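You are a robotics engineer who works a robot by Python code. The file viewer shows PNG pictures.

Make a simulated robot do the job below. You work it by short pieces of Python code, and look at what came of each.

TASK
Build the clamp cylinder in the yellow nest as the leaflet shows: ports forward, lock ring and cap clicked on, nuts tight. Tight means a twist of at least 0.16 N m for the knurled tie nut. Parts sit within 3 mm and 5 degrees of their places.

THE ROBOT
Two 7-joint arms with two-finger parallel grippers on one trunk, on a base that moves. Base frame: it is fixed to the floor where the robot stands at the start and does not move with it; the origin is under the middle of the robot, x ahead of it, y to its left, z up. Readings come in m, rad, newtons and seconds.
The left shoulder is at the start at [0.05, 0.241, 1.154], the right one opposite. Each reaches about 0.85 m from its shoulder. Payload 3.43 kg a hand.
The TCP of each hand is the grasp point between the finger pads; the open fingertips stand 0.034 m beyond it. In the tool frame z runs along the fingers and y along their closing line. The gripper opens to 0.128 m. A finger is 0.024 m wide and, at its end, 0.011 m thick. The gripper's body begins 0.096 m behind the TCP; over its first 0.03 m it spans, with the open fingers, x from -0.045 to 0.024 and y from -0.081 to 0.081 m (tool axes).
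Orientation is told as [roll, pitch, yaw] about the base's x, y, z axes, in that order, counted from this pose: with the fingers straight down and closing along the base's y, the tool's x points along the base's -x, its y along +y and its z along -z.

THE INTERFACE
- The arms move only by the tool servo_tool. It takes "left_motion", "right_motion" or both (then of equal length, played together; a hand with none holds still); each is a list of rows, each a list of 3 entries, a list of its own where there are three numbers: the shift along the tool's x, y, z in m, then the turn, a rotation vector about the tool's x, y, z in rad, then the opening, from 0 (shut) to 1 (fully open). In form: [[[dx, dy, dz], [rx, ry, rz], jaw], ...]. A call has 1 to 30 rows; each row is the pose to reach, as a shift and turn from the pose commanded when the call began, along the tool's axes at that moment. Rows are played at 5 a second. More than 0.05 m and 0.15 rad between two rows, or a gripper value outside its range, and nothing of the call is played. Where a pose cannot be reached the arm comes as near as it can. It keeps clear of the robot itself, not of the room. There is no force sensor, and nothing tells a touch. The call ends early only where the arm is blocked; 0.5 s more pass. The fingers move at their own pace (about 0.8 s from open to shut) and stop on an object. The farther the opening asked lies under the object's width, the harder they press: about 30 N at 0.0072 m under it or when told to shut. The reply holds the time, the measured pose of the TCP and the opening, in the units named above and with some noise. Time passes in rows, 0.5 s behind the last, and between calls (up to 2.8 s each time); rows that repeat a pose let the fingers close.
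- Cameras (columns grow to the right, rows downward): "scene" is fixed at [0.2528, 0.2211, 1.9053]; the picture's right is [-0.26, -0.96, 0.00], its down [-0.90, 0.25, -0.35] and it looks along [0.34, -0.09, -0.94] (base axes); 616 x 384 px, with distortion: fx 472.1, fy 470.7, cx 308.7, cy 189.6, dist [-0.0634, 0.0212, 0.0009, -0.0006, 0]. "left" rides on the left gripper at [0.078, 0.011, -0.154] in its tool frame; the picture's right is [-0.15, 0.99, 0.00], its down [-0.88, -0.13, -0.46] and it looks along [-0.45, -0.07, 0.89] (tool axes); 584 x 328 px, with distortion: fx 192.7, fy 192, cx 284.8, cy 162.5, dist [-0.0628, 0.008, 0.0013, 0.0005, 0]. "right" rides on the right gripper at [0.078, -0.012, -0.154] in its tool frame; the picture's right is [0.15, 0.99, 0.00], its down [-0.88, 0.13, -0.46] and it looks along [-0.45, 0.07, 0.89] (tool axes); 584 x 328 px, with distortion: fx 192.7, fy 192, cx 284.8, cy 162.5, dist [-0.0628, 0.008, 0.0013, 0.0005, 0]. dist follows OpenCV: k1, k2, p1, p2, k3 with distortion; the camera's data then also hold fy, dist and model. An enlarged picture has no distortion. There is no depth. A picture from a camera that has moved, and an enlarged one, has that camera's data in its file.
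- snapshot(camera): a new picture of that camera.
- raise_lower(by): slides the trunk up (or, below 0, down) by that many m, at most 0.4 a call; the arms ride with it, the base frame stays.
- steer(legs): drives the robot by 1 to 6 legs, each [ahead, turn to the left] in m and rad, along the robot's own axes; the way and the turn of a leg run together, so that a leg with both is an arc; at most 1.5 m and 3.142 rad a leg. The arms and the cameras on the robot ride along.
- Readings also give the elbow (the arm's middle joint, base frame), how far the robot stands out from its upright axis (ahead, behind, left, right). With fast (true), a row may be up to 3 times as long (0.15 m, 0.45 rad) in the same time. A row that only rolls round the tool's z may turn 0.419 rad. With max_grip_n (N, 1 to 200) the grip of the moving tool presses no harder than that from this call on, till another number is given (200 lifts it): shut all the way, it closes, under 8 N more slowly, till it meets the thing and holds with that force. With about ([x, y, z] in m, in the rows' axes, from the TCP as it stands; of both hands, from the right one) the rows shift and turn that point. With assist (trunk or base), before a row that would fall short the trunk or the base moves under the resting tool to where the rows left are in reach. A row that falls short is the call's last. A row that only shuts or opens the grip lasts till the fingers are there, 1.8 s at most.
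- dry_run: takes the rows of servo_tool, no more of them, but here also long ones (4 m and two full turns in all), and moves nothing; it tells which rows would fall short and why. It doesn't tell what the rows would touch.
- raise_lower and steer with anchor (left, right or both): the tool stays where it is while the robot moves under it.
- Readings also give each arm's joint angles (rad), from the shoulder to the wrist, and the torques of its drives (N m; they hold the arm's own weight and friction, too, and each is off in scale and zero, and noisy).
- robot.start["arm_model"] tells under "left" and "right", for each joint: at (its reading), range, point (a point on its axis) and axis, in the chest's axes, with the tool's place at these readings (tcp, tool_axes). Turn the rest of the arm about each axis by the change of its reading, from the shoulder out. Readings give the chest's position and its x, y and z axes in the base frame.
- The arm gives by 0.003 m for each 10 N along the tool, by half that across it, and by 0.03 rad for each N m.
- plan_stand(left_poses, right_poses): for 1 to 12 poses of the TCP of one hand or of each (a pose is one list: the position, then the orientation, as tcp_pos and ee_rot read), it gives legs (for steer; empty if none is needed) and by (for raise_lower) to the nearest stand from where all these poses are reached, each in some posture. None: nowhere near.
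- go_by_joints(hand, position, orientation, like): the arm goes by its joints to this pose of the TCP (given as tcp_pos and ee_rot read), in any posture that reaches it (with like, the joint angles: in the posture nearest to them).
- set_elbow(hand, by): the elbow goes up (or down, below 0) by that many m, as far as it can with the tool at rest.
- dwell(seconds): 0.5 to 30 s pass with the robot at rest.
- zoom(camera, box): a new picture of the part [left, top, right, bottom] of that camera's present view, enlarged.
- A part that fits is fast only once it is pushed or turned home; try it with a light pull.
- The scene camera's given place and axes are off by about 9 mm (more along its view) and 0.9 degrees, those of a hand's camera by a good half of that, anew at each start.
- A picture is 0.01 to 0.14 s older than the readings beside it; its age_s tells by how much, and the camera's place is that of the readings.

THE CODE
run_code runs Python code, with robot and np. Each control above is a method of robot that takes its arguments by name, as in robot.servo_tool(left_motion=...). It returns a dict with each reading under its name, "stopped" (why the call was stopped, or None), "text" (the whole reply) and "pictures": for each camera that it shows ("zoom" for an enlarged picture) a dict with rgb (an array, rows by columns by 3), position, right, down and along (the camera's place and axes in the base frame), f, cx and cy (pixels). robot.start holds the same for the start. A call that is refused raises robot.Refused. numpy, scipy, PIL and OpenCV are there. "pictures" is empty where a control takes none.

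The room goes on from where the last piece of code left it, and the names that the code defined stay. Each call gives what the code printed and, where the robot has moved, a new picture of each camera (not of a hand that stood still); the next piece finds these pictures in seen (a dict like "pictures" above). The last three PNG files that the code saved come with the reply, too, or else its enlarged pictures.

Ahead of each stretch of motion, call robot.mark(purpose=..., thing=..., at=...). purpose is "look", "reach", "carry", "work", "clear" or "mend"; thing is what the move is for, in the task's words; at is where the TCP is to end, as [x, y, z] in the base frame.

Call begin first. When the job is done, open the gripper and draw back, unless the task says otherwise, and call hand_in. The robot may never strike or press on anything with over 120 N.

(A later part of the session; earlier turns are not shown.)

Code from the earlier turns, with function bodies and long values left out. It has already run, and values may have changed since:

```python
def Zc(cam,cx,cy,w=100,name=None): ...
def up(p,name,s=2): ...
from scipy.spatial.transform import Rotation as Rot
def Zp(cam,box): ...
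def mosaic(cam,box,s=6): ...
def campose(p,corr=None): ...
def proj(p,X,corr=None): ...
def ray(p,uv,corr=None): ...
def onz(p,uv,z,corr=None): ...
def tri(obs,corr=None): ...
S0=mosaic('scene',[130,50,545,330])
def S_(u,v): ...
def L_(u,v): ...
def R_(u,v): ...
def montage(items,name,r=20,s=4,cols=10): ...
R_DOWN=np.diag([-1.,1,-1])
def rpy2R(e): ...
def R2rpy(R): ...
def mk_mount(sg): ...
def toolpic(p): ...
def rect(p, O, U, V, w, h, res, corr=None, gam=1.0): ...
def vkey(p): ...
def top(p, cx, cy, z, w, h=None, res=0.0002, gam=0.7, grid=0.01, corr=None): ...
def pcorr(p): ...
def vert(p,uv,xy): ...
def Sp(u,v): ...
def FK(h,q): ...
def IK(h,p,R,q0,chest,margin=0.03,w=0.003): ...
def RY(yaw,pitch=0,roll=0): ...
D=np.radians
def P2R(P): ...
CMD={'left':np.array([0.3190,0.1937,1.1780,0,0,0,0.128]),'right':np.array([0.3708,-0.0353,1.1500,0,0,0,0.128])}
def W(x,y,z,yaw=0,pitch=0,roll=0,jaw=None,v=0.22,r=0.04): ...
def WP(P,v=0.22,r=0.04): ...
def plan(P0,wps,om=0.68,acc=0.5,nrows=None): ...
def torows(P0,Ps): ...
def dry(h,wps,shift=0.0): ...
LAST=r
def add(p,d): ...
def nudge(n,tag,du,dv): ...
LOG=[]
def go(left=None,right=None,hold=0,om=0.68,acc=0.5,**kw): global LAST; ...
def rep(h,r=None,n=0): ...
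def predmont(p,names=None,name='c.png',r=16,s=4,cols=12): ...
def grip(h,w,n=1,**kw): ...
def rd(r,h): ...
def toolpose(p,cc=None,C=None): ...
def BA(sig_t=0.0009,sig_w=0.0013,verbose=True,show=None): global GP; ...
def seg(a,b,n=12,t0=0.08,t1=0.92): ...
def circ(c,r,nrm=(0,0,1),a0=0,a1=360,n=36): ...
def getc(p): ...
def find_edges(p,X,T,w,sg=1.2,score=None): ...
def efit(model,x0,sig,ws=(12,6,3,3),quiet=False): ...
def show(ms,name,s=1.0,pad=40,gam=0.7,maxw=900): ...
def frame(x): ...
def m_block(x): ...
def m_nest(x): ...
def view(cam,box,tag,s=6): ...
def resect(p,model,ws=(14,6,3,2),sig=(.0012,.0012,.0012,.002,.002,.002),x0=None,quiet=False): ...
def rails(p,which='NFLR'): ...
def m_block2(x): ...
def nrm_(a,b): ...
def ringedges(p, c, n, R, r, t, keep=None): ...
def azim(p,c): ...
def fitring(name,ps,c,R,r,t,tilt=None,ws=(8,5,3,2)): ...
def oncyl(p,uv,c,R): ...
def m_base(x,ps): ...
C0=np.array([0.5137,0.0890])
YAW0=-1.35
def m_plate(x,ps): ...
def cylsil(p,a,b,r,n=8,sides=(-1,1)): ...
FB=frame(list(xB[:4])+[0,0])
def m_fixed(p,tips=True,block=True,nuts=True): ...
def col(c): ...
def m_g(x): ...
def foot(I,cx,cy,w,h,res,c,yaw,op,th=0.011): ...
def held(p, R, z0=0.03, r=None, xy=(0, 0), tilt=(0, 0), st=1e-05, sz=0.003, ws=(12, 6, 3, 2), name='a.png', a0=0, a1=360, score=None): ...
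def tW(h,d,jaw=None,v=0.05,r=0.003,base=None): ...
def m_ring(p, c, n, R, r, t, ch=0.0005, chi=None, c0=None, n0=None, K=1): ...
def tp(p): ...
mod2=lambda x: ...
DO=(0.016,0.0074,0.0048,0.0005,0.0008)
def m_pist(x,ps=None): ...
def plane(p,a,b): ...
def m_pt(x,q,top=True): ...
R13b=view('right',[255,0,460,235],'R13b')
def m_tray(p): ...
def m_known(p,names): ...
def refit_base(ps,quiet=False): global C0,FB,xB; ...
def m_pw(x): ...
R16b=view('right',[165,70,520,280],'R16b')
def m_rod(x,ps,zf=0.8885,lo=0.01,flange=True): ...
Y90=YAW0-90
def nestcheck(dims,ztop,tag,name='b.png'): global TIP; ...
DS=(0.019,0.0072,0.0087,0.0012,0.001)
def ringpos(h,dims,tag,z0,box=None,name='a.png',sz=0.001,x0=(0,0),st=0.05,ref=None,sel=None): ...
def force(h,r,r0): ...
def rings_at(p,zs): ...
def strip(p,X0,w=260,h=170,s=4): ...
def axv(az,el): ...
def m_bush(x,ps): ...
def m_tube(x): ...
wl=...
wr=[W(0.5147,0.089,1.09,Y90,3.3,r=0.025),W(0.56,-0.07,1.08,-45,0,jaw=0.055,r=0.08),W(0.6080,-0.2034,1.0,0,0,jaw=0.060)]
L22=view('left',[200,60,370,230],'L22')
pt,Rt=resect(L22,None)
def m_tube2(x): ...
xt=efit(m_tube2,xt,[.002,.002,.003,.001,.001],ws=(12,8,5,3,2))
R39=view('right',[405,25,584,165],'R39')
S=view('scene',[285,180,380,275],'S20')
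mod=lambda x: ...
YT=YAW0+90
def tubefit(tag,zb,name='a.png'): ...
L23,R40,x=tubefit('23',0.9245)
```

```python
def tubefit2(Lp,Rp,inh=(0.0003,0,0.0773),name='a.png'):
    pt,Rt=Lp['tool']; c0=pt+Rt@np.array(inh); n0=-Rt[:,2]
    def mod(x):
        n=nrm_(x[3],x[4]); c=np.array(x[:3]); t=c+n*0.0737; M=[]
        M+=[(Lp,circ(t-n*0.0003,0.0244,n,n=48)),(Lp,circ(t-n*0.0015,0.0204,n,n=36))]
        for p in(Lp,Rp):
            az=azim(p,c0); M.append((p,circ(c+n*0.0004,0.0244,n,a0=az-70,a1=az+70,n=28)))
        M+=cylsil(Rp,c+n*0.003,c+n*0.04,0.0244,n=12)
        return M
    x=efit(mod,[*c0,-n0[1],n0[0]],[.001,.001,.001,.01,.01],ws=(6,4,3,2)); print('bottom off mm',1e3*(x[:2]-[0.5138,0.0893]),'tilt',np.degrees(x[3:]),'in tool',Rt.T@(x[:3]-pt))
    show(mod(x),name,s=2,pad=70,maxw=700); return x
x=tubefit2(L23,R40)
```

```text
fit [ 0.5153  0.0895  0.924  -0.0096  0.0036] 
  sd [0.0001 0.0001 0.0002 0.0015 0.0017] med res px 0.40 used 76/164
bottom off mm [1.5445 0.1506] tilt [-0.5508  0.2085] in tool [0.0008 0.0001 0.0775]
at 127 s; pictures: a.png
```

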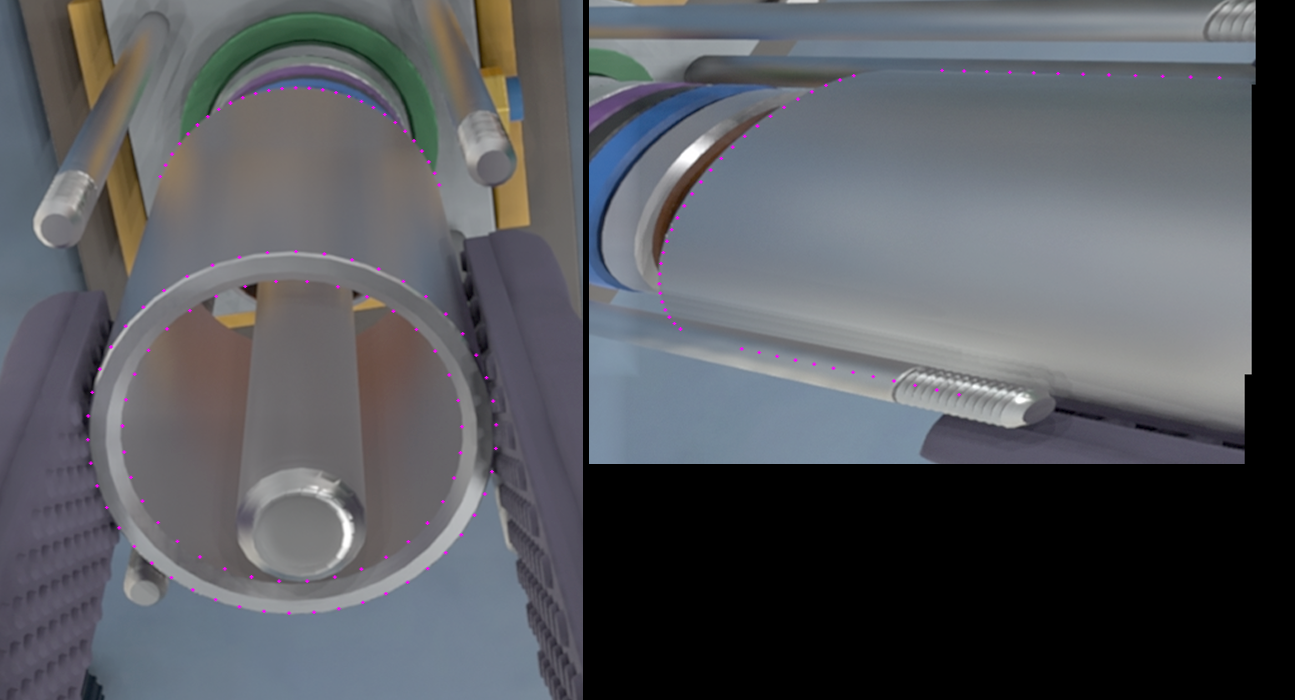

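```python
r=go(left=[W(0.5129,0.0894,0.997,YT,v=0.02,r=0.001),W(0.5129,0.0894,0.979,YT,v=0.02)])
def tubeviews(tag):
    Lp=view('left',[185,55,370,215],'L'+tag); resect(Lp,m_fixed)
    Rp=view('right',[405,25,584,165],'R'+tag); resect(Rp,lambda p:m_fixed(p,tips=False),quiet=True); return Lp,Rp
FREEL=LOG[-2][1]; print(force('left',r,FREEL))
L24,R41=tubeviews('24'); x=tubefit2(L24,R41,(0.0006,0,0.0775))
```

```text
t=128.2 rows=6 left cmd [0.5129 0.0894 0.979 ] [88.6  0.   0. ] err mm [ 0.3  0.5 -1.1] mrad [-4.  0.  2.] open 0.0469 
   q [1.89, 0.541, -1.716, 2.019, -1.314, 1.471, -0.147] tau [11.71, -0.53, 6.87, -2.1, 0.09, -0.11, -0.04] chest [0.1448, 0.001, 1.1552]
[-0.5199  0.6176 -0.4458]
L24 true-cmd mm [ 0.57 -0.18 -0.77] mrad [-4.2  0.6  1.5] true-read [ 0.3 -0.7  0.3]
fit [ 0.5134  0.0882  0.9    -0.0166  0.0038] 
  sd [0.0001 0.0001 0.0002 0.0017 0.0018] med res px 0.28 used 75/164
bottom off mm [-0.3786 -1.0515] tilt [-0.9513  0.2163] in tool [ 0.0006 -0.      0.0783]
at 128 s; pictures: scene, left, a.png
```

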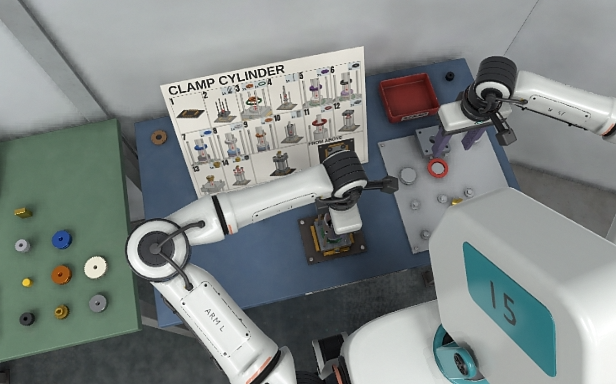

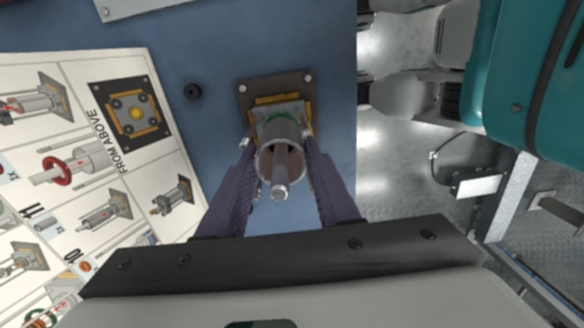

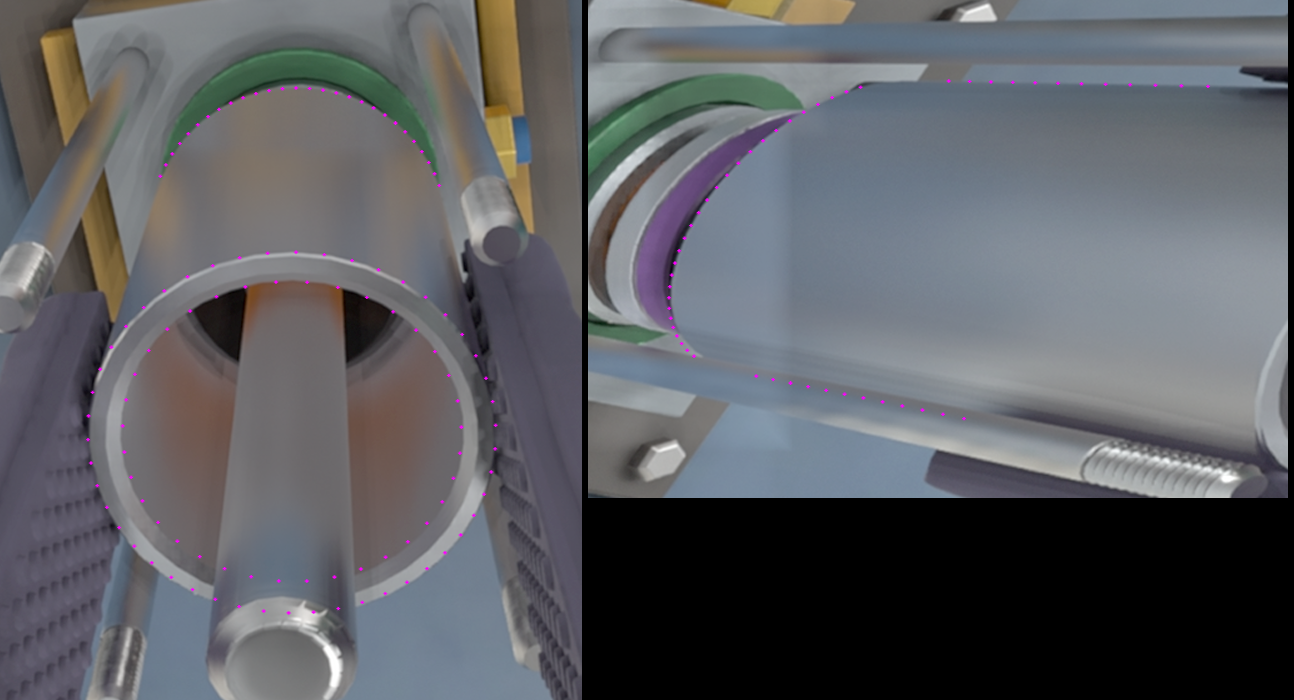

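```python
print(CMD, LAST['t'])
assert abs(CMD['left'][2]-0.979)<1e-6
r=go(left=[W(0.5131,0.0900,0.975,YT,v=0.02,r=0.001),W(0.5131,0.0900,0.9492,YT,v=0.02)])
print(force('left',r,FREEL))
L25,R42=tubeviews('25'); x=tubefit2(L25,R42,(0.0006,0,0.078))
```

```text
{'left': array([0.5129, 0.0894, 0.979 , 1.5472, 0.    , 0.    , 0.038 ]), 'right': array([ 0.608 , -0.2034,  1.    ,  0.    ,  0.    ,  0.    ,  0.06  ])} 128.2
t=130.2 rows=8 left cmd [0.5131 0.09   0.9492] [88.6  0.   0. ] err mm [1.7 0.  0.3] mrad [-4.  0.  2.] open 0.0467 
   q [1.838, 0.541, -1.752, 2.033, -1.384, 1.429, -0.134] tau [10.55, -1.4, 5.76, -1.9, -0.03, -0.04, 0.03] chest [0.1446, 0.0009, 1.1553]
[-0.5337 -0.4435 -4.5828]
L25 true-cmd mm [0.67 0.27 0.75] mrad [-4.4  0.9  0.8] true-read [-1.   0.3  0.4]
fit [ 0.5137  0.0893  0.8719 -0.0152  0.004 ] 
  sd [0.0001 0.0001 0.0002 0.0014 0.0017] med res px 0.29 used 83/164
bottom off mm [-0.1141  0.0454] tilt [-0.8691  0.231 ] in tool [0.0006 0.     0.0781]
at 130 s; pictures: scene, left, a.png
```

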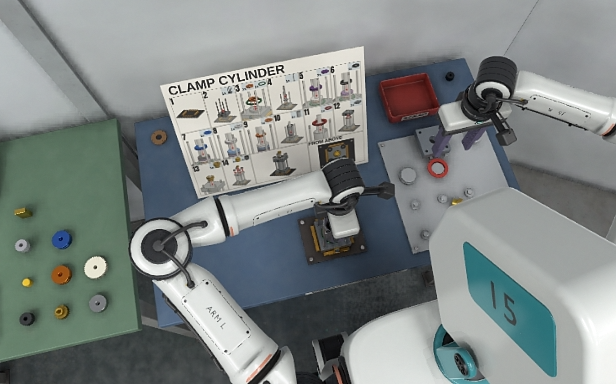

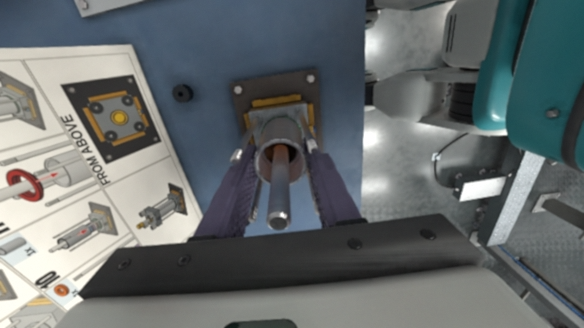

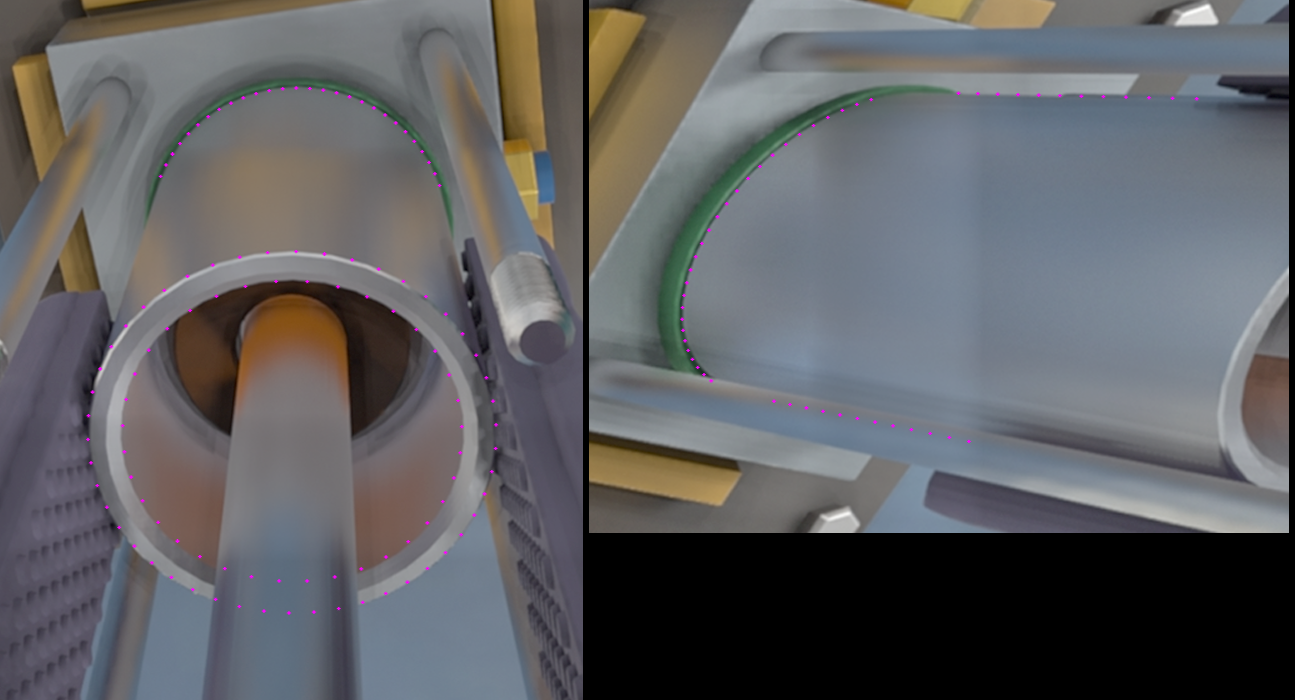

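```python
robot.mark(purpose='clear',thing='tube',at=[0.56,0.35,1.08])
r=grip('left',0.060)
robot.mark(purpose='reach',thing='red ring',at=[0.6075,-0.2034,0.891])
r=go(left=[W(0.5131,0.0900,1.09,YT,r=0.02),W(0.56,0.35,1.08,185,jaw=0.034)],right=[W(0.6080,-0.2036,0.925,0,v=0.12,r=0.005),W(0.6080,-0.2036,0.906,0,v=0.05)])
R43=view('right',[150,30,400,230],'R43'); pt,Rt=resect(R43,lambda p:m_tray(p)+m_known(p,['red'])); q=tp(R43)
mod=lambda x:[m for i,m in enumerate(m_ring(q,x[:3],(0,0,-1),0.025,0.0169,x[3],0.0004,0.0004,c0=(0,0,0.045),n0=(0,0,-1))) if i!=3]
x=efit(mod,[*(Rt.T@(np.array([0.6075,-0.2034,0.8613])-pt)),0.004],[.002,.002,.001,.001],ws=(8,5,3,2)); print(pt+Rt@x[:3])
show(mod(x),'a.png',s=2.5,pad=60,maxw=800)
L26=view('left',[370,40,570,160],'L26'); resect(L26,m_fixed); S=view('scene',[285,180,380,275],'S26')
mod=lambda x:[m for p in(L26,S) for m in[(p,circ(x[:3]-np.array([0,0,0.0003]),0.0244,n=48)),(p,circ(x[:3],0.0219,n=36))]]
xtt=efit(mod,[0.5137,0.0893,0.946],[.001,.001,.002],ws=(6,4,3,2))
xr=efit(lambda x:m_rod(x,[L26,S],lo=0.07,flange=False),[*C0,*C0,1.021],[.0005,.0005,.002,.002,.0003],ws=(8,5,3,2),quiet=True); print('rod',xr, 'base',refit_base([L26,S],quiet=True))
show(mod(xtt)+m_rod(xr,[L26,S],lo=0.07,flange=False),'b.png',s=2,pad=60,maxw=700)
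```

```text
t=131.0 rows=1 left cmd [0.5131 0.09   0.9492] [88.6  0.   0. ] err mm [ 0.5  0.4 -0.7] mrad [-3. -1.  2.] open 0.0596 
   q [1.838, 0.539, -1.754, 2.035, -1.386, 1.429, -0.133] tau [11.67, -0.29, 6.35, -1.78, 0.01, -0.06, -0.05] chest [0.1447, 0.0009, 1.1552]
t=135.1 rows=18 left cmd [0.56 0.35 1.08] [185.   0.   0.] err mm [ 0.7  0.1 -0.6] mrad [ 0.  0. -2.] open 0.0351 
   q [2.204, 1.127, -1.838, 1.78, -1.243, 1.815, 0.745] tau [9.11, -6.18, 6.33, -2.24, -0.12, -0.05, -0.04] chest [0.1449, -0.0003, 1.1516]
t=135.1 rows=18 right cmd [ 0.608  -0.2036  0.906 ] [0. 0. 0.] err mm [ 0.2 -0.5  1.6] mrad [ 0.  1. -4.] open 0.06 
   q [1.733, 0.763, -1.808, 1.773, -1.48, 1.426, -2.149] tau [13.81, -0.6, 6.18, -0.55, 0.13, 0.04, -0.03] chest [0.1449, -0.0003, 1.1516]
R43 true-cmd mm [ 1.26 -0.55  1.13] mrad [ 0.1  1.1 -3.3] true-read [ 1.1 -0.  -0.5]
fit [0.0015 0.0007 0.0463 0.0033] 
  sd [0.0002 0.0001 0.0005 0.0005] med res px 0.13 used 40/84
[ 0.6077 -0.2034  0.8609]
L26 true-cmd mm [-0.9   0.81  0.78] mrad [-1.7 -0.8 -1.6] true-read [-1.6  0.7  1.4]
fit [0.5141 0.089  0.9463] 
  sd [0.0001 0.0002 0.0003] med res px 0.43 used 49/168
rod [0.5139 0.0892 0.5141 0.0891 1.0211] base [ 0.5137  0.0893 -0.027 ]
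at 135 s; pictures: scene, right, left, a.png, b.png
```

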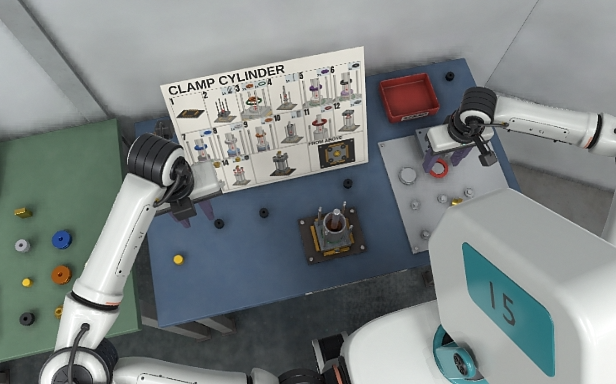

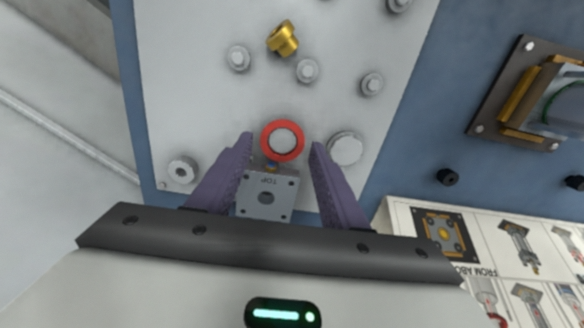

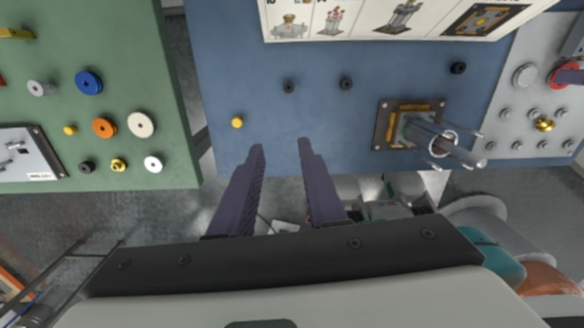

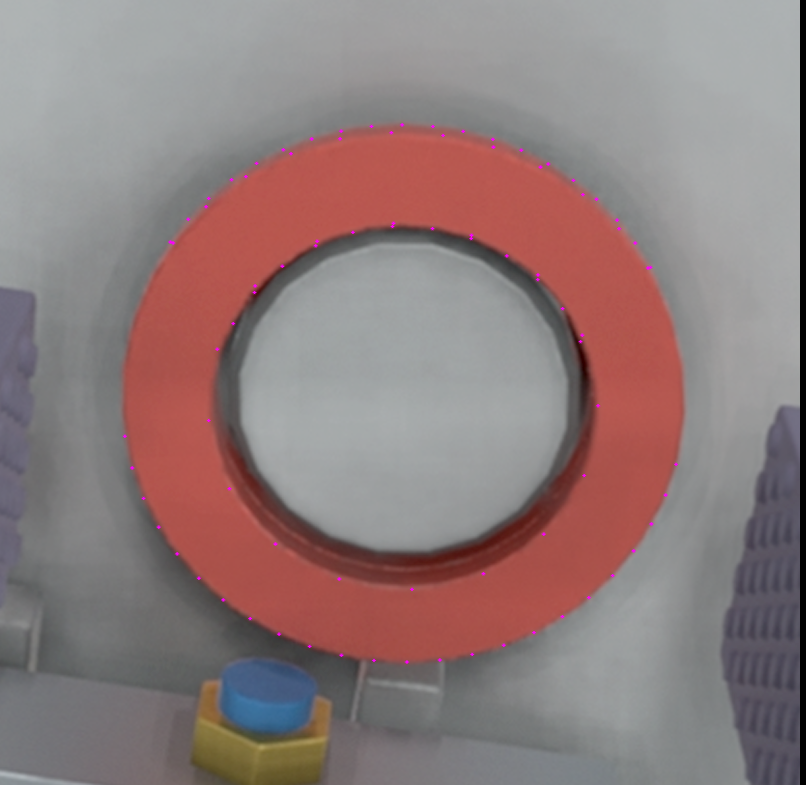

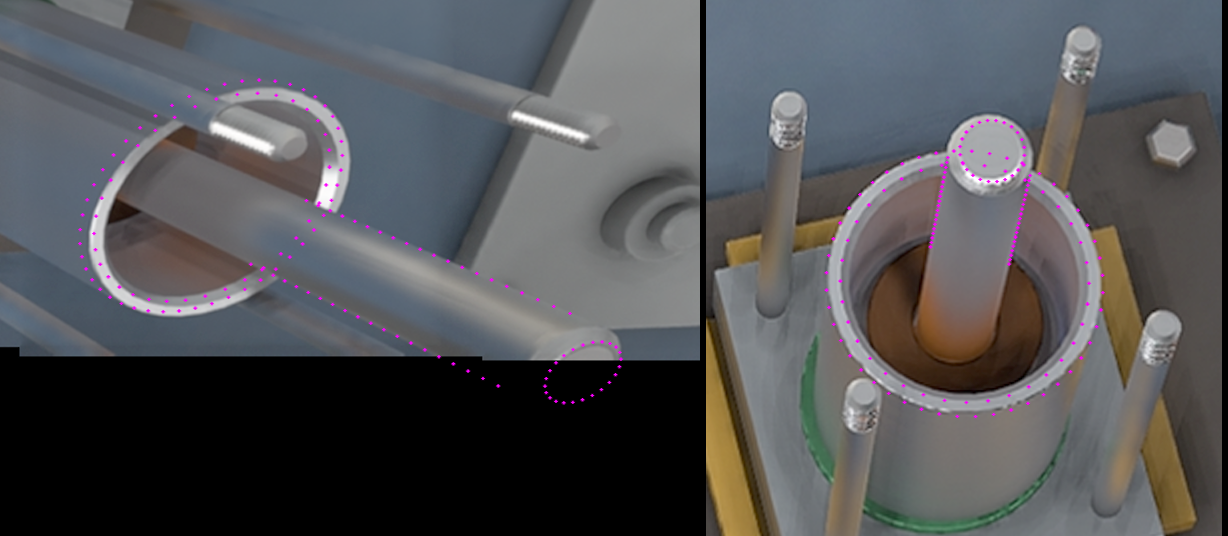

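```python
mod=lambda x:[m for p in(L26,S) for m in[(p,circ(x[:3]-np.array([0,0,0.0003]),x[3],n=48)),(p,circ(x[:3]-np.array([0,0,0.0015]),x[4],n=36))]]
xtt=efit(mod,[0.5138,0.0893,0.9485,0.0242,0.0204],[.001,.001,.002,.0003,.0003],ws=(4,3,2))
show(mod(xtt),'b.png',s=2.5,pad=40,maxw=600)
```

```text
fit [0.5138 0.0892 0.9489 0.024  0.0202] 
  sd [0.0001 0.0001 0.0001 0.0001 0.0001] med res px 0.20 used 120/168
at 135 s; pictures: b.png
```

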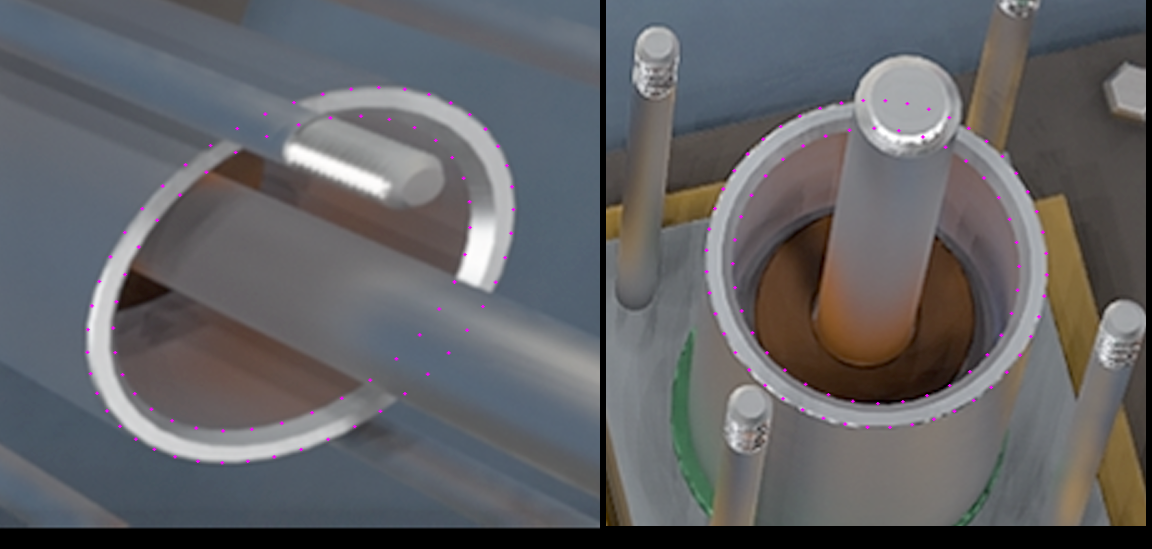

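```python
r=go(right=[tW('right',[0.0010,0.0005,0.0160],v=0.04)])
r=grip('right',0.040)
robot.mark(purpose='carry',thing='red ring onto the tube',at=[0.5138,0.0892,0.9825])
P=CMD['right']
r=go(right=[W(P[0],P[1],0.905,0,v=0.05),W(P[0],P[1],1.0,0,r=0.06),W(0.55,-0.02,1.095,YAW0,0,r=0.06),W(0.5142,0.0892,1.095,YAW0,0,r=0.012),W(0.5142,0.0892,1.012,YAW0,0,v=0.12,r=0.004),W(0.5142,0.0892,0.9925,YAW0,0,v=0.04)])
DR=(0.025,0.0169,0.0035,0.0004,0.0004)
R44,x,X=ringpos('right',DR,'R44',0.030,x0=(0.0005,0),sel=(0,1,2,4,5),ref=xtt)
```

```text
t=136.0 rows=3 right cmd [ 0.607  -0.2031  0.89  ] [0. 0. 0.] err mm [-0.7  0.5  0.3] mrad [-2.  3. -4.] open 0.06 
   q [1.702, 0.757, -1.82, 1.777, -1.51, 1.396, -2.136] tau [13.47, -0.17, 6.34, -1.04, 0.12, -0.06, -0.06] chest [0.1449, -0.0002, 1.1516]
t=136.8 rows=1 right cmd [ 0.607  -0.2031  0.89  ] [0. 0. 0.] err mm [-0.6  0.5  0.2] mrad [-2.  3. -4.] open 0.0488 
   q [1.702, 0.757, -1.82, 1.777, -1.51, 1.396, -2.136] tau [14.32, -0.78, 6.36, -0.27, 0.18, 0.08, -0.06] chest [0.1449, -0.0002, 1.1516]
t=140.6 rows=17 right cmd [0.5142 0.0892 0.9925] [-1.4  0.   0. ] err mm [-1.1 -1.   2. ] mrad [ 1. -4.  1.] open 0.0488 
   q [1.922, -0.037, -1.691, 1.548, -1.218, 1.452, -1.576] tau [12.97, 2.9, 5.91, -1.94, 0.11, -0.02, -0.07] chest [0.144, 0.0005, 1.1549]
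R44 true-cmd mm [-0.69 -0.23  1.15] mrad [ 2.6 -3.   1.8] true-read [ 0.4  0.8 -0.9]
fit [-0.0006 -0.      0.0296 -0.008  -0.0053] 
  sd [0.0002 0.0001 0.0006 0.012  0.014 ] med res px 0.24 used 50/84
ring top [0.5142 0.089  0.964 ] off mm [ 0.41 -0.24] tilt [-0.5 -0.3]
at 141 s; pictures: scene, right, a.png
```

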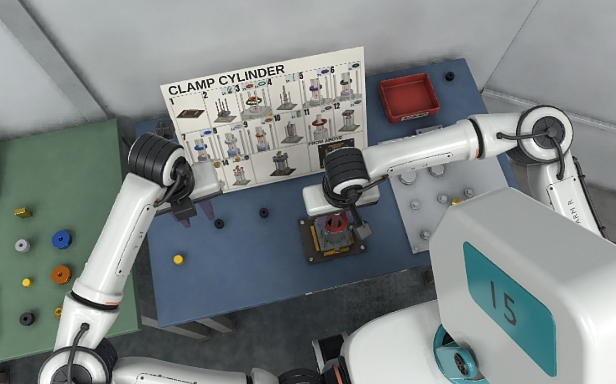

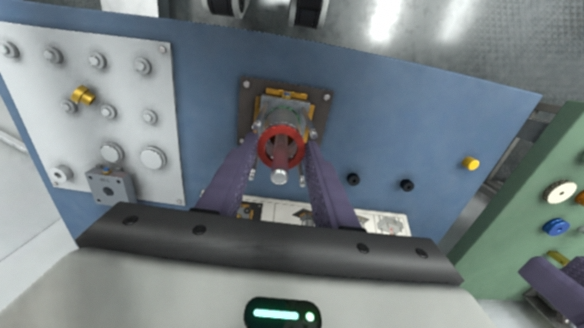

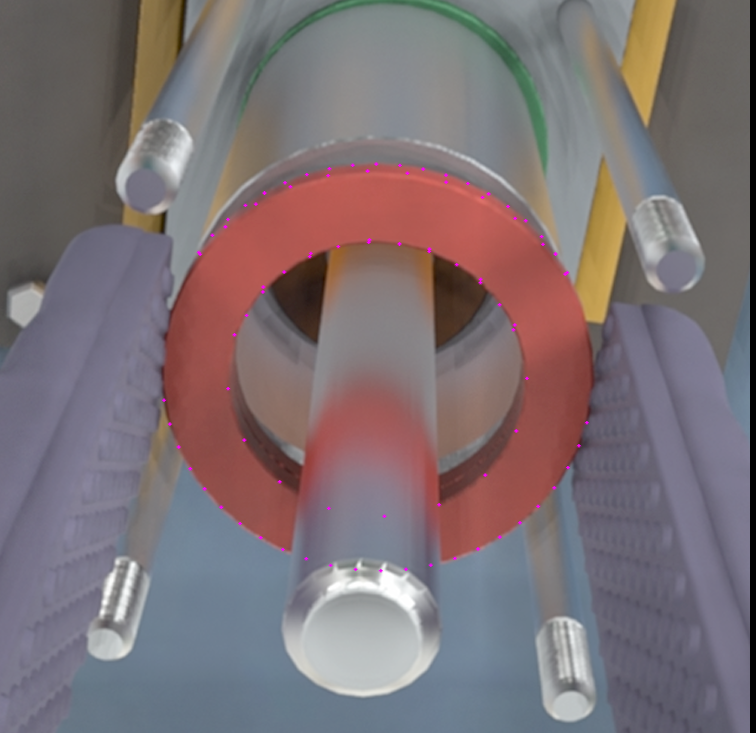

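```python
FREE=LAST
r=go(right=[W(0.5139,0.0893,0.9810,YAW0,0,v=0.018)])
print(force('right',r,FREE))
R45,x,X=ringpos('right',DR,'R45',0.0296,x0=(-0.0005,0),sel=(0,1,2,4,5),ref=xtt)
def m_head(x,ps,holes=True,bottom=True):
    F=frame(x[:6]); a=0.035; h=x[6]; n=F(0,0,1)-F(0,0,0); M=[]
    for p in ps:
        o=campose(p,getc(p))[0]; od=o-m_head.c
        for A,B,d in(((a,a),(a,-a),od[0]-a),((-a,a),(-a,-a),-od[0]-a),((a,a),(-a,a),od[1]-a),((a,-a),(-a,-a),-od[1]-a)):
            M.append((p,seg(F(*A,0),F(*B,0),14)))
            if bottom and d>0.02: M.append((p,seg(F(*A,-h),F(*B,-h),10)))
        if holes:
            M.append((p,circ(F(0,0,0),x[8],n,n=24)))
            for sx in(-1,1):
                for sy in(-1,1): M.append((p,circ(F(sx*0.026,sy*0.026,0),x[7],n,n=12)))
    return M
m_head.c=np.array([0.678,-0.214,0.8735])
xh=efit(lambda x:m_head(x,[R43,R13b,R16b,S0]),[0.6777,-0.2135,0.8737,D(-1.2),0,0,0.022,0.0036,0.0105],[.002,.002,.002,.02,.003,.003,.001,.0005,.0005],ws=(8,5,3,2)); print(np.degrees(xh[3]))
show(m_head(xh,[R43,R13b,R16b]),'b.png',s=1.5,pad=50,maxw=550)
```

```text
t=141.6 rows=4 right cmd [0.5139 0.0893 0.981 ] [-1.4  0.   0. ] err mm [-1.  -0.7  0.9] mrad [ 1. -4.  1.] open 0.0488 
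   q [1.902, -0.04, -1.707, 1.555, -1.237, 1.433, -1.569] tau [13.5, 2.58, 5.72, -1.8, 0.07, -0.02, -0.08] chest [0.144, 0.0005, 1.1549]
[-0.2493 -0.1541  0.4439]
R45 true-cmd mm [-0.5  -0.11  0.52] mrad [ 2.4 -1.8  1.8] true-read [ 0.5  0.6 -0.4]
fit [-0.0007 -0.      0.0297 -0.0072 -0.0035] 
  sd [0.0002 0.0001 0.0006 0.0116 0.0137] med res px 0.13 used 47/84
ring top [0.5141 0.0892 0.9519] off mm [ 0.33 -0.  ] tilt [-0.4 -0.2]
fit [ 0.6772 -0.2128  0.8743 -0.0217  0.0004  0.0006  0.0194  0.0036  0.0103] 
  sd [0.     0.     0.0001 0.0012 0.0017 0.0013 0.0002 0.     0.0001] med res px 0.22 used 420/582
-1.240937484676424
at 142 s; pictures: scene, right, a.png, b.png
```

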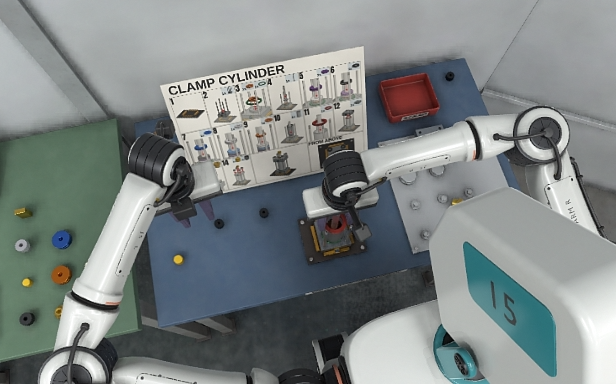

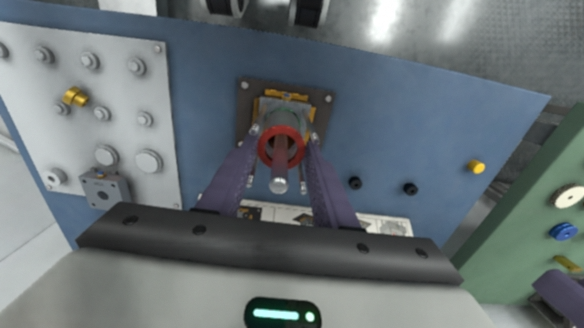

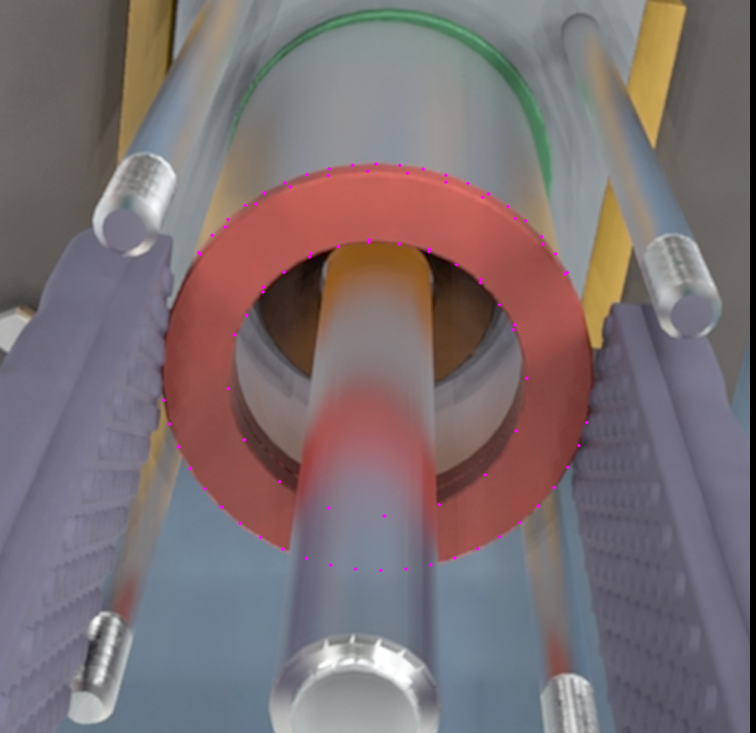

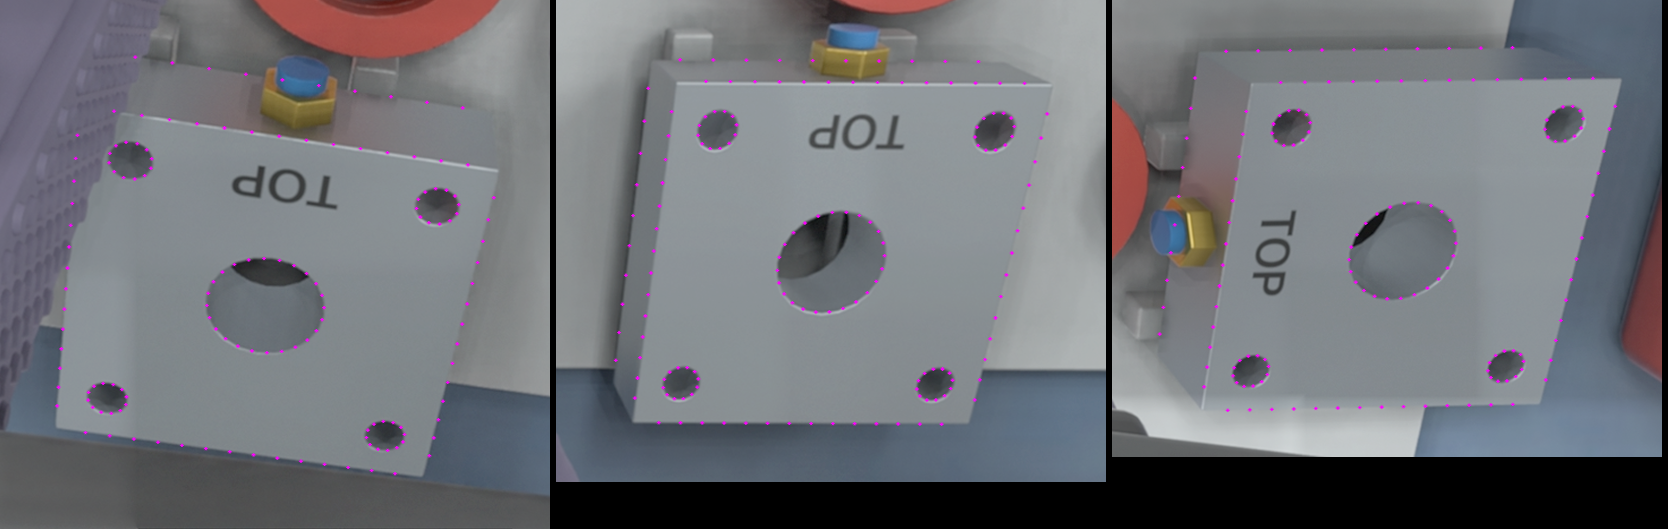

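```python
robot.mark(purpose='clear',thing='red ring',at=[0.5139,0.0893,1.08])
r=grip('right',0.060)
robot.mark(purpose='reach',thing='top head',at=[0.6772,-0.2128,0.891])
r=go(right=[W(0.5139,0.0893,1.09,YAW0,r=0.025),W(0.59,-0.07,1.08,YAW0,jaw=0.075,r=0.08),W(0.6774,-0.2128,0.98,-1.24,jaw=0.085,r=0.05),W(0.6774,-0.2128,0.925,-1.24,v=0.12,r=0.005),W(0.6774,-0.2128,0.8905,-1.24,v=0.06)])
R46=view('right',[215,95,350,205],'R46'); q=tp(R46)
def head_in_hand(q,x0=(0,0,0.017)):
    # frame with z up along -tool z, x = -tool x
    def mod(x):
        R=Rot.from_euler('xyz',[x[4],x[5],x[3]]).as_matrix()@R_DOWN; F=lambda *v:np.array(x[:3])+R@np.array(v); n=R[:,2]; a=0.035; M=[]
        for A,B in(((a,a),(a,-a)),((-a,a),(-a,-a))): M.append((q,seg(F(*A,0),F(*B,0),16)))
        for s in(-1,1): M+=[(q,seg(F(-a,s*a,0),F(-0.016,s*a,0),6)),(q,seg(F(0.018,s*a,0),F(a,s*a,0),6))]
        M.append((q,seg(F(-a,a,-0.0198),F(-a,0.009,-0.0198),6))); M.append((q,seg(F(-a,-a,-0.0198),F(-a,-0.009,-0.0198),6)))
        M.append((q,circ(F(0,0,0),0.0103,n,n=24)))
        for sx in(-1,1):
            for sy in(-1,1): M.append((q,circ(F(sx*0.026,sy*0.026,0),0.0036,n,n=14)))
        return M
    x=efit(mod,[*x0,0,0,0],[.002,.002,.002,.02,.02,.02],ws=(12,8,5,3,2)); return x,mod(x)
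x,M=head_in_hand(q); show(M,'a.png',s=1.5,pad=60,maxw=700)
L27=view('left',[370,40,570,175],'L27'); resect(L27,m_fixed); S=view('scene',[285,180,380,275],'S27')
mod=lambda x:[m for p in(L27,S) for i,m in enumerate(m_ring(p,x[:3],nrm_(x[3],x[4]),*DR,c0=(*C0,0.952),n0=(0,0,1))) if i in(0,1,2,4)]
xrd=efit(mod,[0.5138,0.0892,0.952,0,0],[.001,.001,.002,.03,.03],ws=(5,3,2)); show(mod(xrd),'b.png',s=2.5,pad=50,maxw=600)
xr=efit(lambda x:m_rod(x,[L27,S],lo=0.07,flange=False),[*C0,*C0,1.021],[.0005,.0005,.002,.002,.0003],ws=(8,5,3,2),quiet=True); print('rod',xr, 'base',refit_base([L27,S],quiet=True))
```

```text
t=142.4 rows=1 right cmd [0.5139 0.0893 0.981 ] [-1.4  0.   0. ] err mm [-1.1 -0.6  0.9] mrad [ 1. -4.  1.] open 0.06 
   q [1.902, -0.04, -1.707, 1.555, -1.237, 1.431, -1.569] tau [13.52, 2.62, 6.13, -1.69, 0.15, 0.05, -0.06] chest [0.144, 0.0005, 1.1549]
t=146.4 rows=18 right cmd [ 0.6774 -0.2128  0.8905] [-1.2  0.   0. ] err mm [-1.2 -0.7  0.7] mrad [ 2. -3.  2.] open 0.0851 
   q [1.676, 0.639, -1.806, 1.45, -1.468, 1.407, -2.328] tau [16.4, 0.57, 6.2, -0.11, 0.05, -0.06, -0.04] chest [0.1437, 0.0006, 1.152]
fit [-0.0004 -0.0001  0.0181  0.0037  0.0013  0.006 ] 
  sd [0.0001 0.0001 0.0003 0.0018 0.0049 0.0039] med res px 0.11 used 102/148
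L27 true-cmd mm [-0.84  0.4   0.35] mrad [-0.7 -0.7 -3.4] true-read [-1.5  0.6  1. ]
fit [ 0.514   0.0898  0.9528 -0.0058  0.0016] 
  sd [0.0001 0.0001 0.0002 0.0049 0.008 ] med res px 0.19 used 89/144
rod [0.5138 0.0892 0.5141 0.0893 1.021 ] base [ 0.5137  0.0892 -0.0242]
at 146 s; pictures: scene, right, a.png, b.png
```

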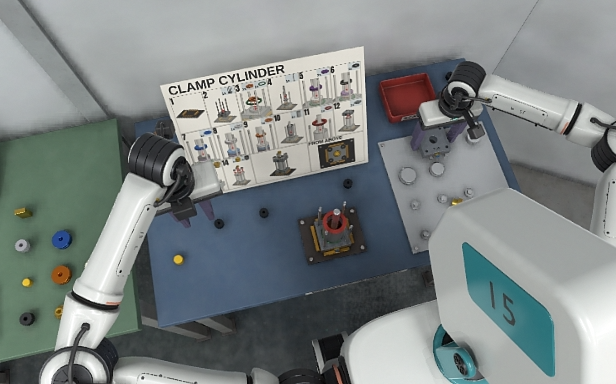

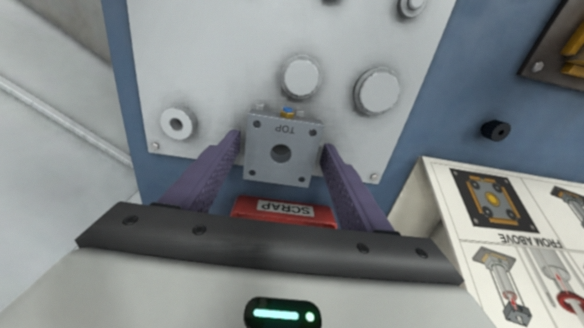

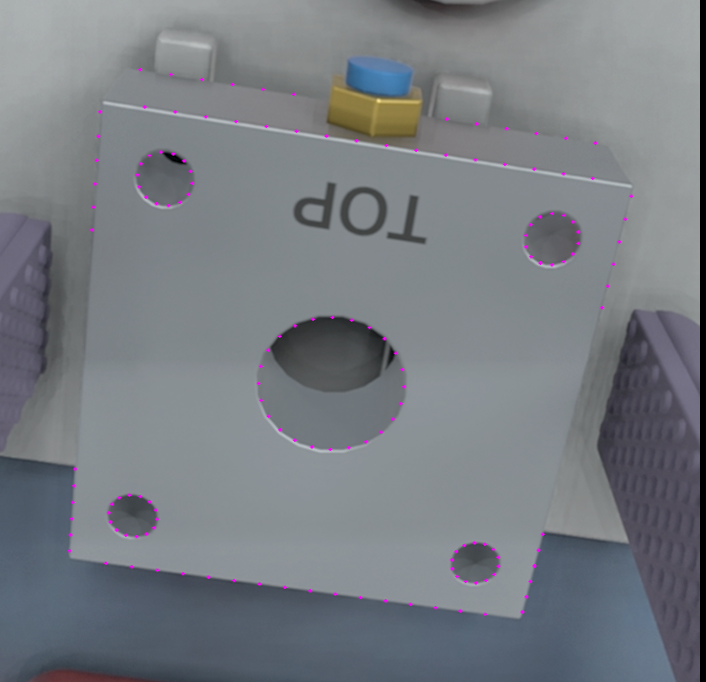

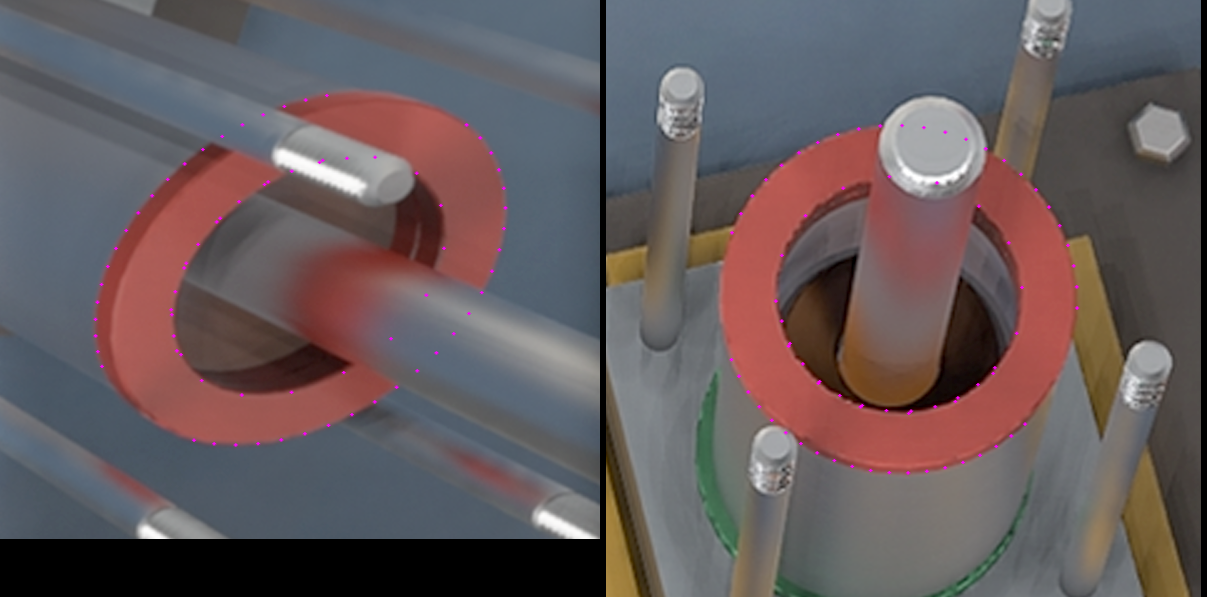

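```python
r=grip('right',0.058)
robot.mark(purpose='carry',thing='top head onto the tie rods',at=[0.5137,0.0892,0.990])
P=CMD['right']
r=go(right=[W(P[0],P[1],0.91,-1.24,v=0.06),W(P[0],P[1],1.0,-1.24,r=0.06),W(0.56,-0.02,1.10,YAW0,0,r=0.06),W(0.5138,0.0894,1.10,YAW0,0,r=0.012),W(0.5138,0.0894,1.029,YAW0,0,v=0.05)])
def headviews(tag):
    Rp=view('right',[195,45,390,225],'R'+tag); pt,Rt=resect(Rp,m_fixed); x,M=head_in_hand(tp(Rp),(-0.0004,0,0.018))
    Rh=Rt@Rot.from_euler('xyz',[x[4],x[5],x[3]]).as_matrix()@R_DOWN; c=pt+Rt@x[:3]; e=Rot.from_matrix(Rh).as_euler('xyz')
    print('head top',c,'roll,pitch,yaw',np.degrees(e),'bottom off mm',1e3*((c-0.02*Rh[:,2])[:2]-[0.5137,0.0892]))
    Lp=view('left',[370,40,570,175],'L'+tag); resect(Lp,m_fixed,quiet=True); m_head.c=c
    x2=efit(lambda x:m_head(x,[Rp,Lp]),[*c,e[2],e[0],e[1],0.02,0.0036,0.0103],[.001,.001,.001,.01,.01,.01,.0003,.0001,.0001],ws=(5,3,2)); print('both: yaw',np.degrees(x2[3:6]))
    show(m_head(x2,[Rp,Lp])+[(Lp,circ(FB(sx*0.026,sy*0.026,0.119),0.00195,n=8)) for sx in(-1,1) for sy in(-1,1)],'a.png',s=1.8,pad=70,maxw=750); return Rp,Lp,x2
R47,L28,x=headviews('47')
```

```text
t=147.2 rows=1 right cmd [ 0.6774 -0.2128  0.8905] [-1.2  0.   0. ] err mm [-1.2 -0.8  0.7] mrad [ 2. -3.  2.] open 0.0698 
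   q [1.676, 0.639, -1.806, 1.452, -1.468, 1.407, -2.328] tau [16.1, -0.24, 6.24, -0.6, 0.18, -0.01, -0.05] chest [0.1437, 0.0006, 1.152]
t=151.4 rows=19 right cmd [0.5138 0.0894 1.029 ] [-1.4  0.   0. ] err mm [ 0.  -0.6  1.1] mrad [-1.  2.  4.] open 0.0697 
   q [1.962, -0.038, -1.63, 1.499, -1.175, 1.527, -1.604] tau [14.14, 3.33, 6.79, -2.18, 0.12, 0.04, -0.05] chest [0.1438, 0.0, 1.1525]
R47 true-cmd mm [0.61 0.73 0.58] mrad [0.1 1.3 4.7] true-read [ 0.6  1.3 -0.5]
fit [-0.0006 -0.0001  0.0182  0.0031 -0.0003  0.003 ] 
  sd [0.0001 0.     0.0002 0.0015 0.0046 0.003 ] med res px 0.15 used 113/148
head top [0.515  0.09   1.0114] roll,pitch,yaw [ 0.0229  0.2452 -1.2599] bottom off mm [1.17   0.8571]
fit [ 0.5149  0.09    1.0114 -0.0226  0.0002  0.0044  0.0198  0.0036  0.0104] 
  sd [0.     0.     0.0001 0.0013 0.0018 0.0024 0.0002 0.     0.0001] med res px 0.21 used 158/286
both: yaw [-1.2928  0.0129  0.2512]
at 151 s; pictures: scene, right, a.png
```

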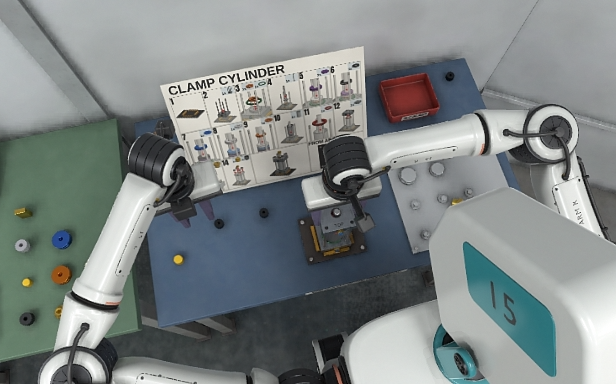

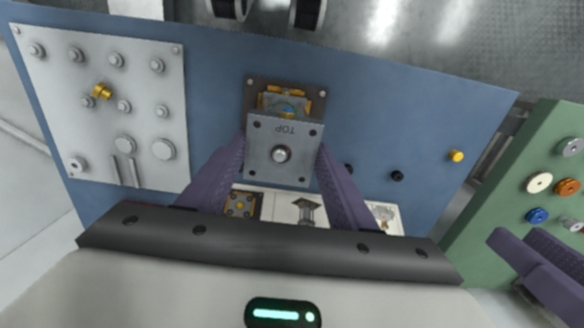

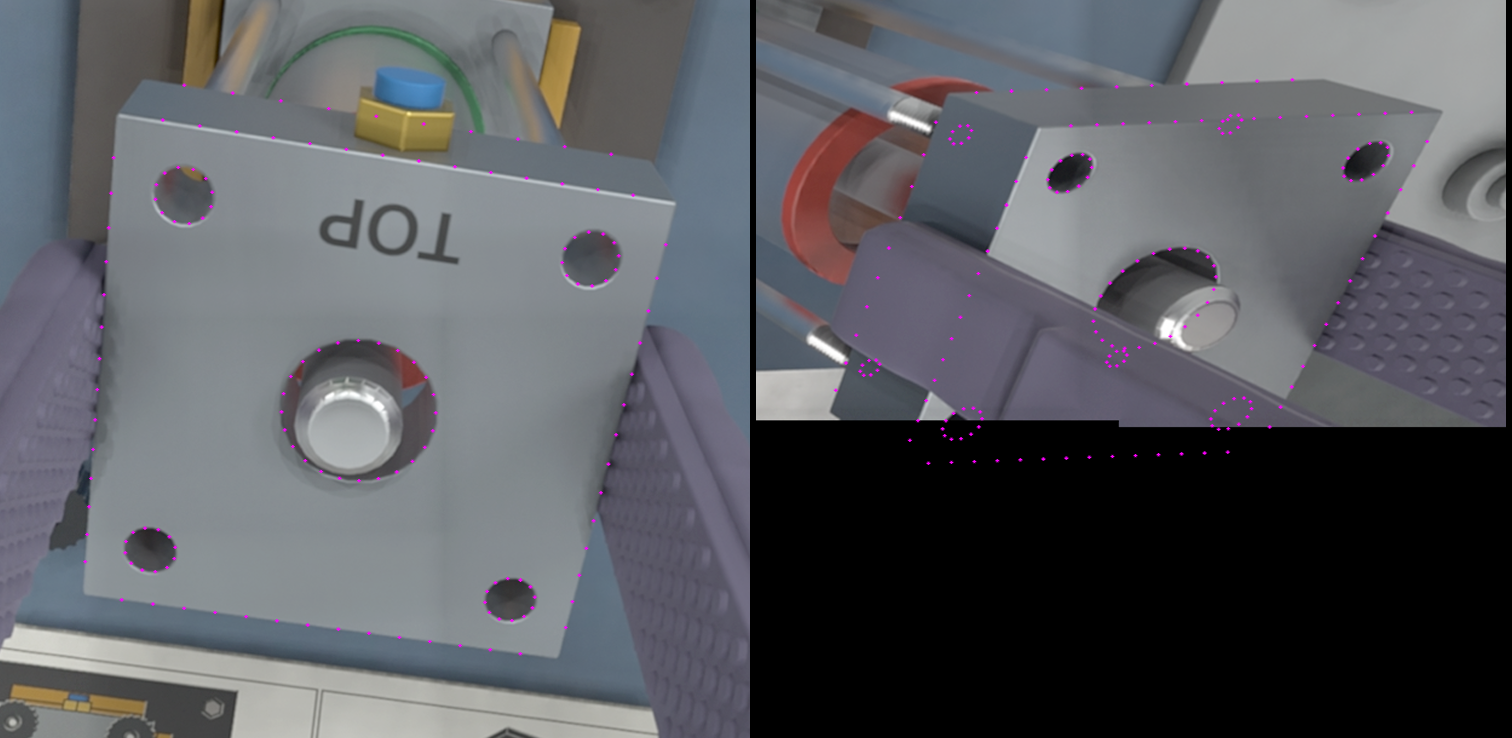

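```python
FREE=LAST
r=go(right=[W(0.5129,0.0887,1.0275,YAW0-0.05,0,v=0.012,r=0.0005),W(0.5129,0.0887,1.018,YAW0-0.05,0,v=0.015)])
print(force('right',r,FREE))
R48,L29,x=headviews('48')
```

```text
t=152.9 rows=5 right cmd [0.5129 0.0887 1.018 ] [-1.4  0.   0. ] err mm [-0.3 -0.2  1.2] mrad [-1.  2.  4.] open 0.0697 
   q [1.958, -0.035, -1.655, 1.524, -1.178, 1.497, -1.595] tau [13.74, 3.58, 6.78, -1.88, 0.04, -0.05, 0.0] chest [0.1438, 0.0001, 1.1529]
[-0.0991 -0.2527 -0.5252]
R48 true-cmd mm [-0.04  0.04  1.06] mrad [-0.7  1.5  5.7] true-read [ 0.3  0.2 -0.1]
fit [-0.0006 -0.0001  0.0182  0.0032 -0.0004  0.0027] 
  sd [0.0001 0.     0.0002 0.0015 0.0048 0.0031] med res px 0.16 used 103/148
head top [0.5134 0.0886 1.0009] roll,pitch,yaw [-0.0202  0.2418 -1.2548] bottom off mm [-0.3866 -0.5618]
fit [ 0.5134  0.0886  1.001  -0.0222 -0.      0.0045  0.0198  0.0036  0.0104] 
  sd [0.     0.     0.0001 0.0012 0.0019 0.0023 0.0002 0.     0.0001] med res px 0.21 used 155/286
both: yaw [-1.272  -0.001   0.2599]
at 153 s; pictures: scene, right, a.png
```

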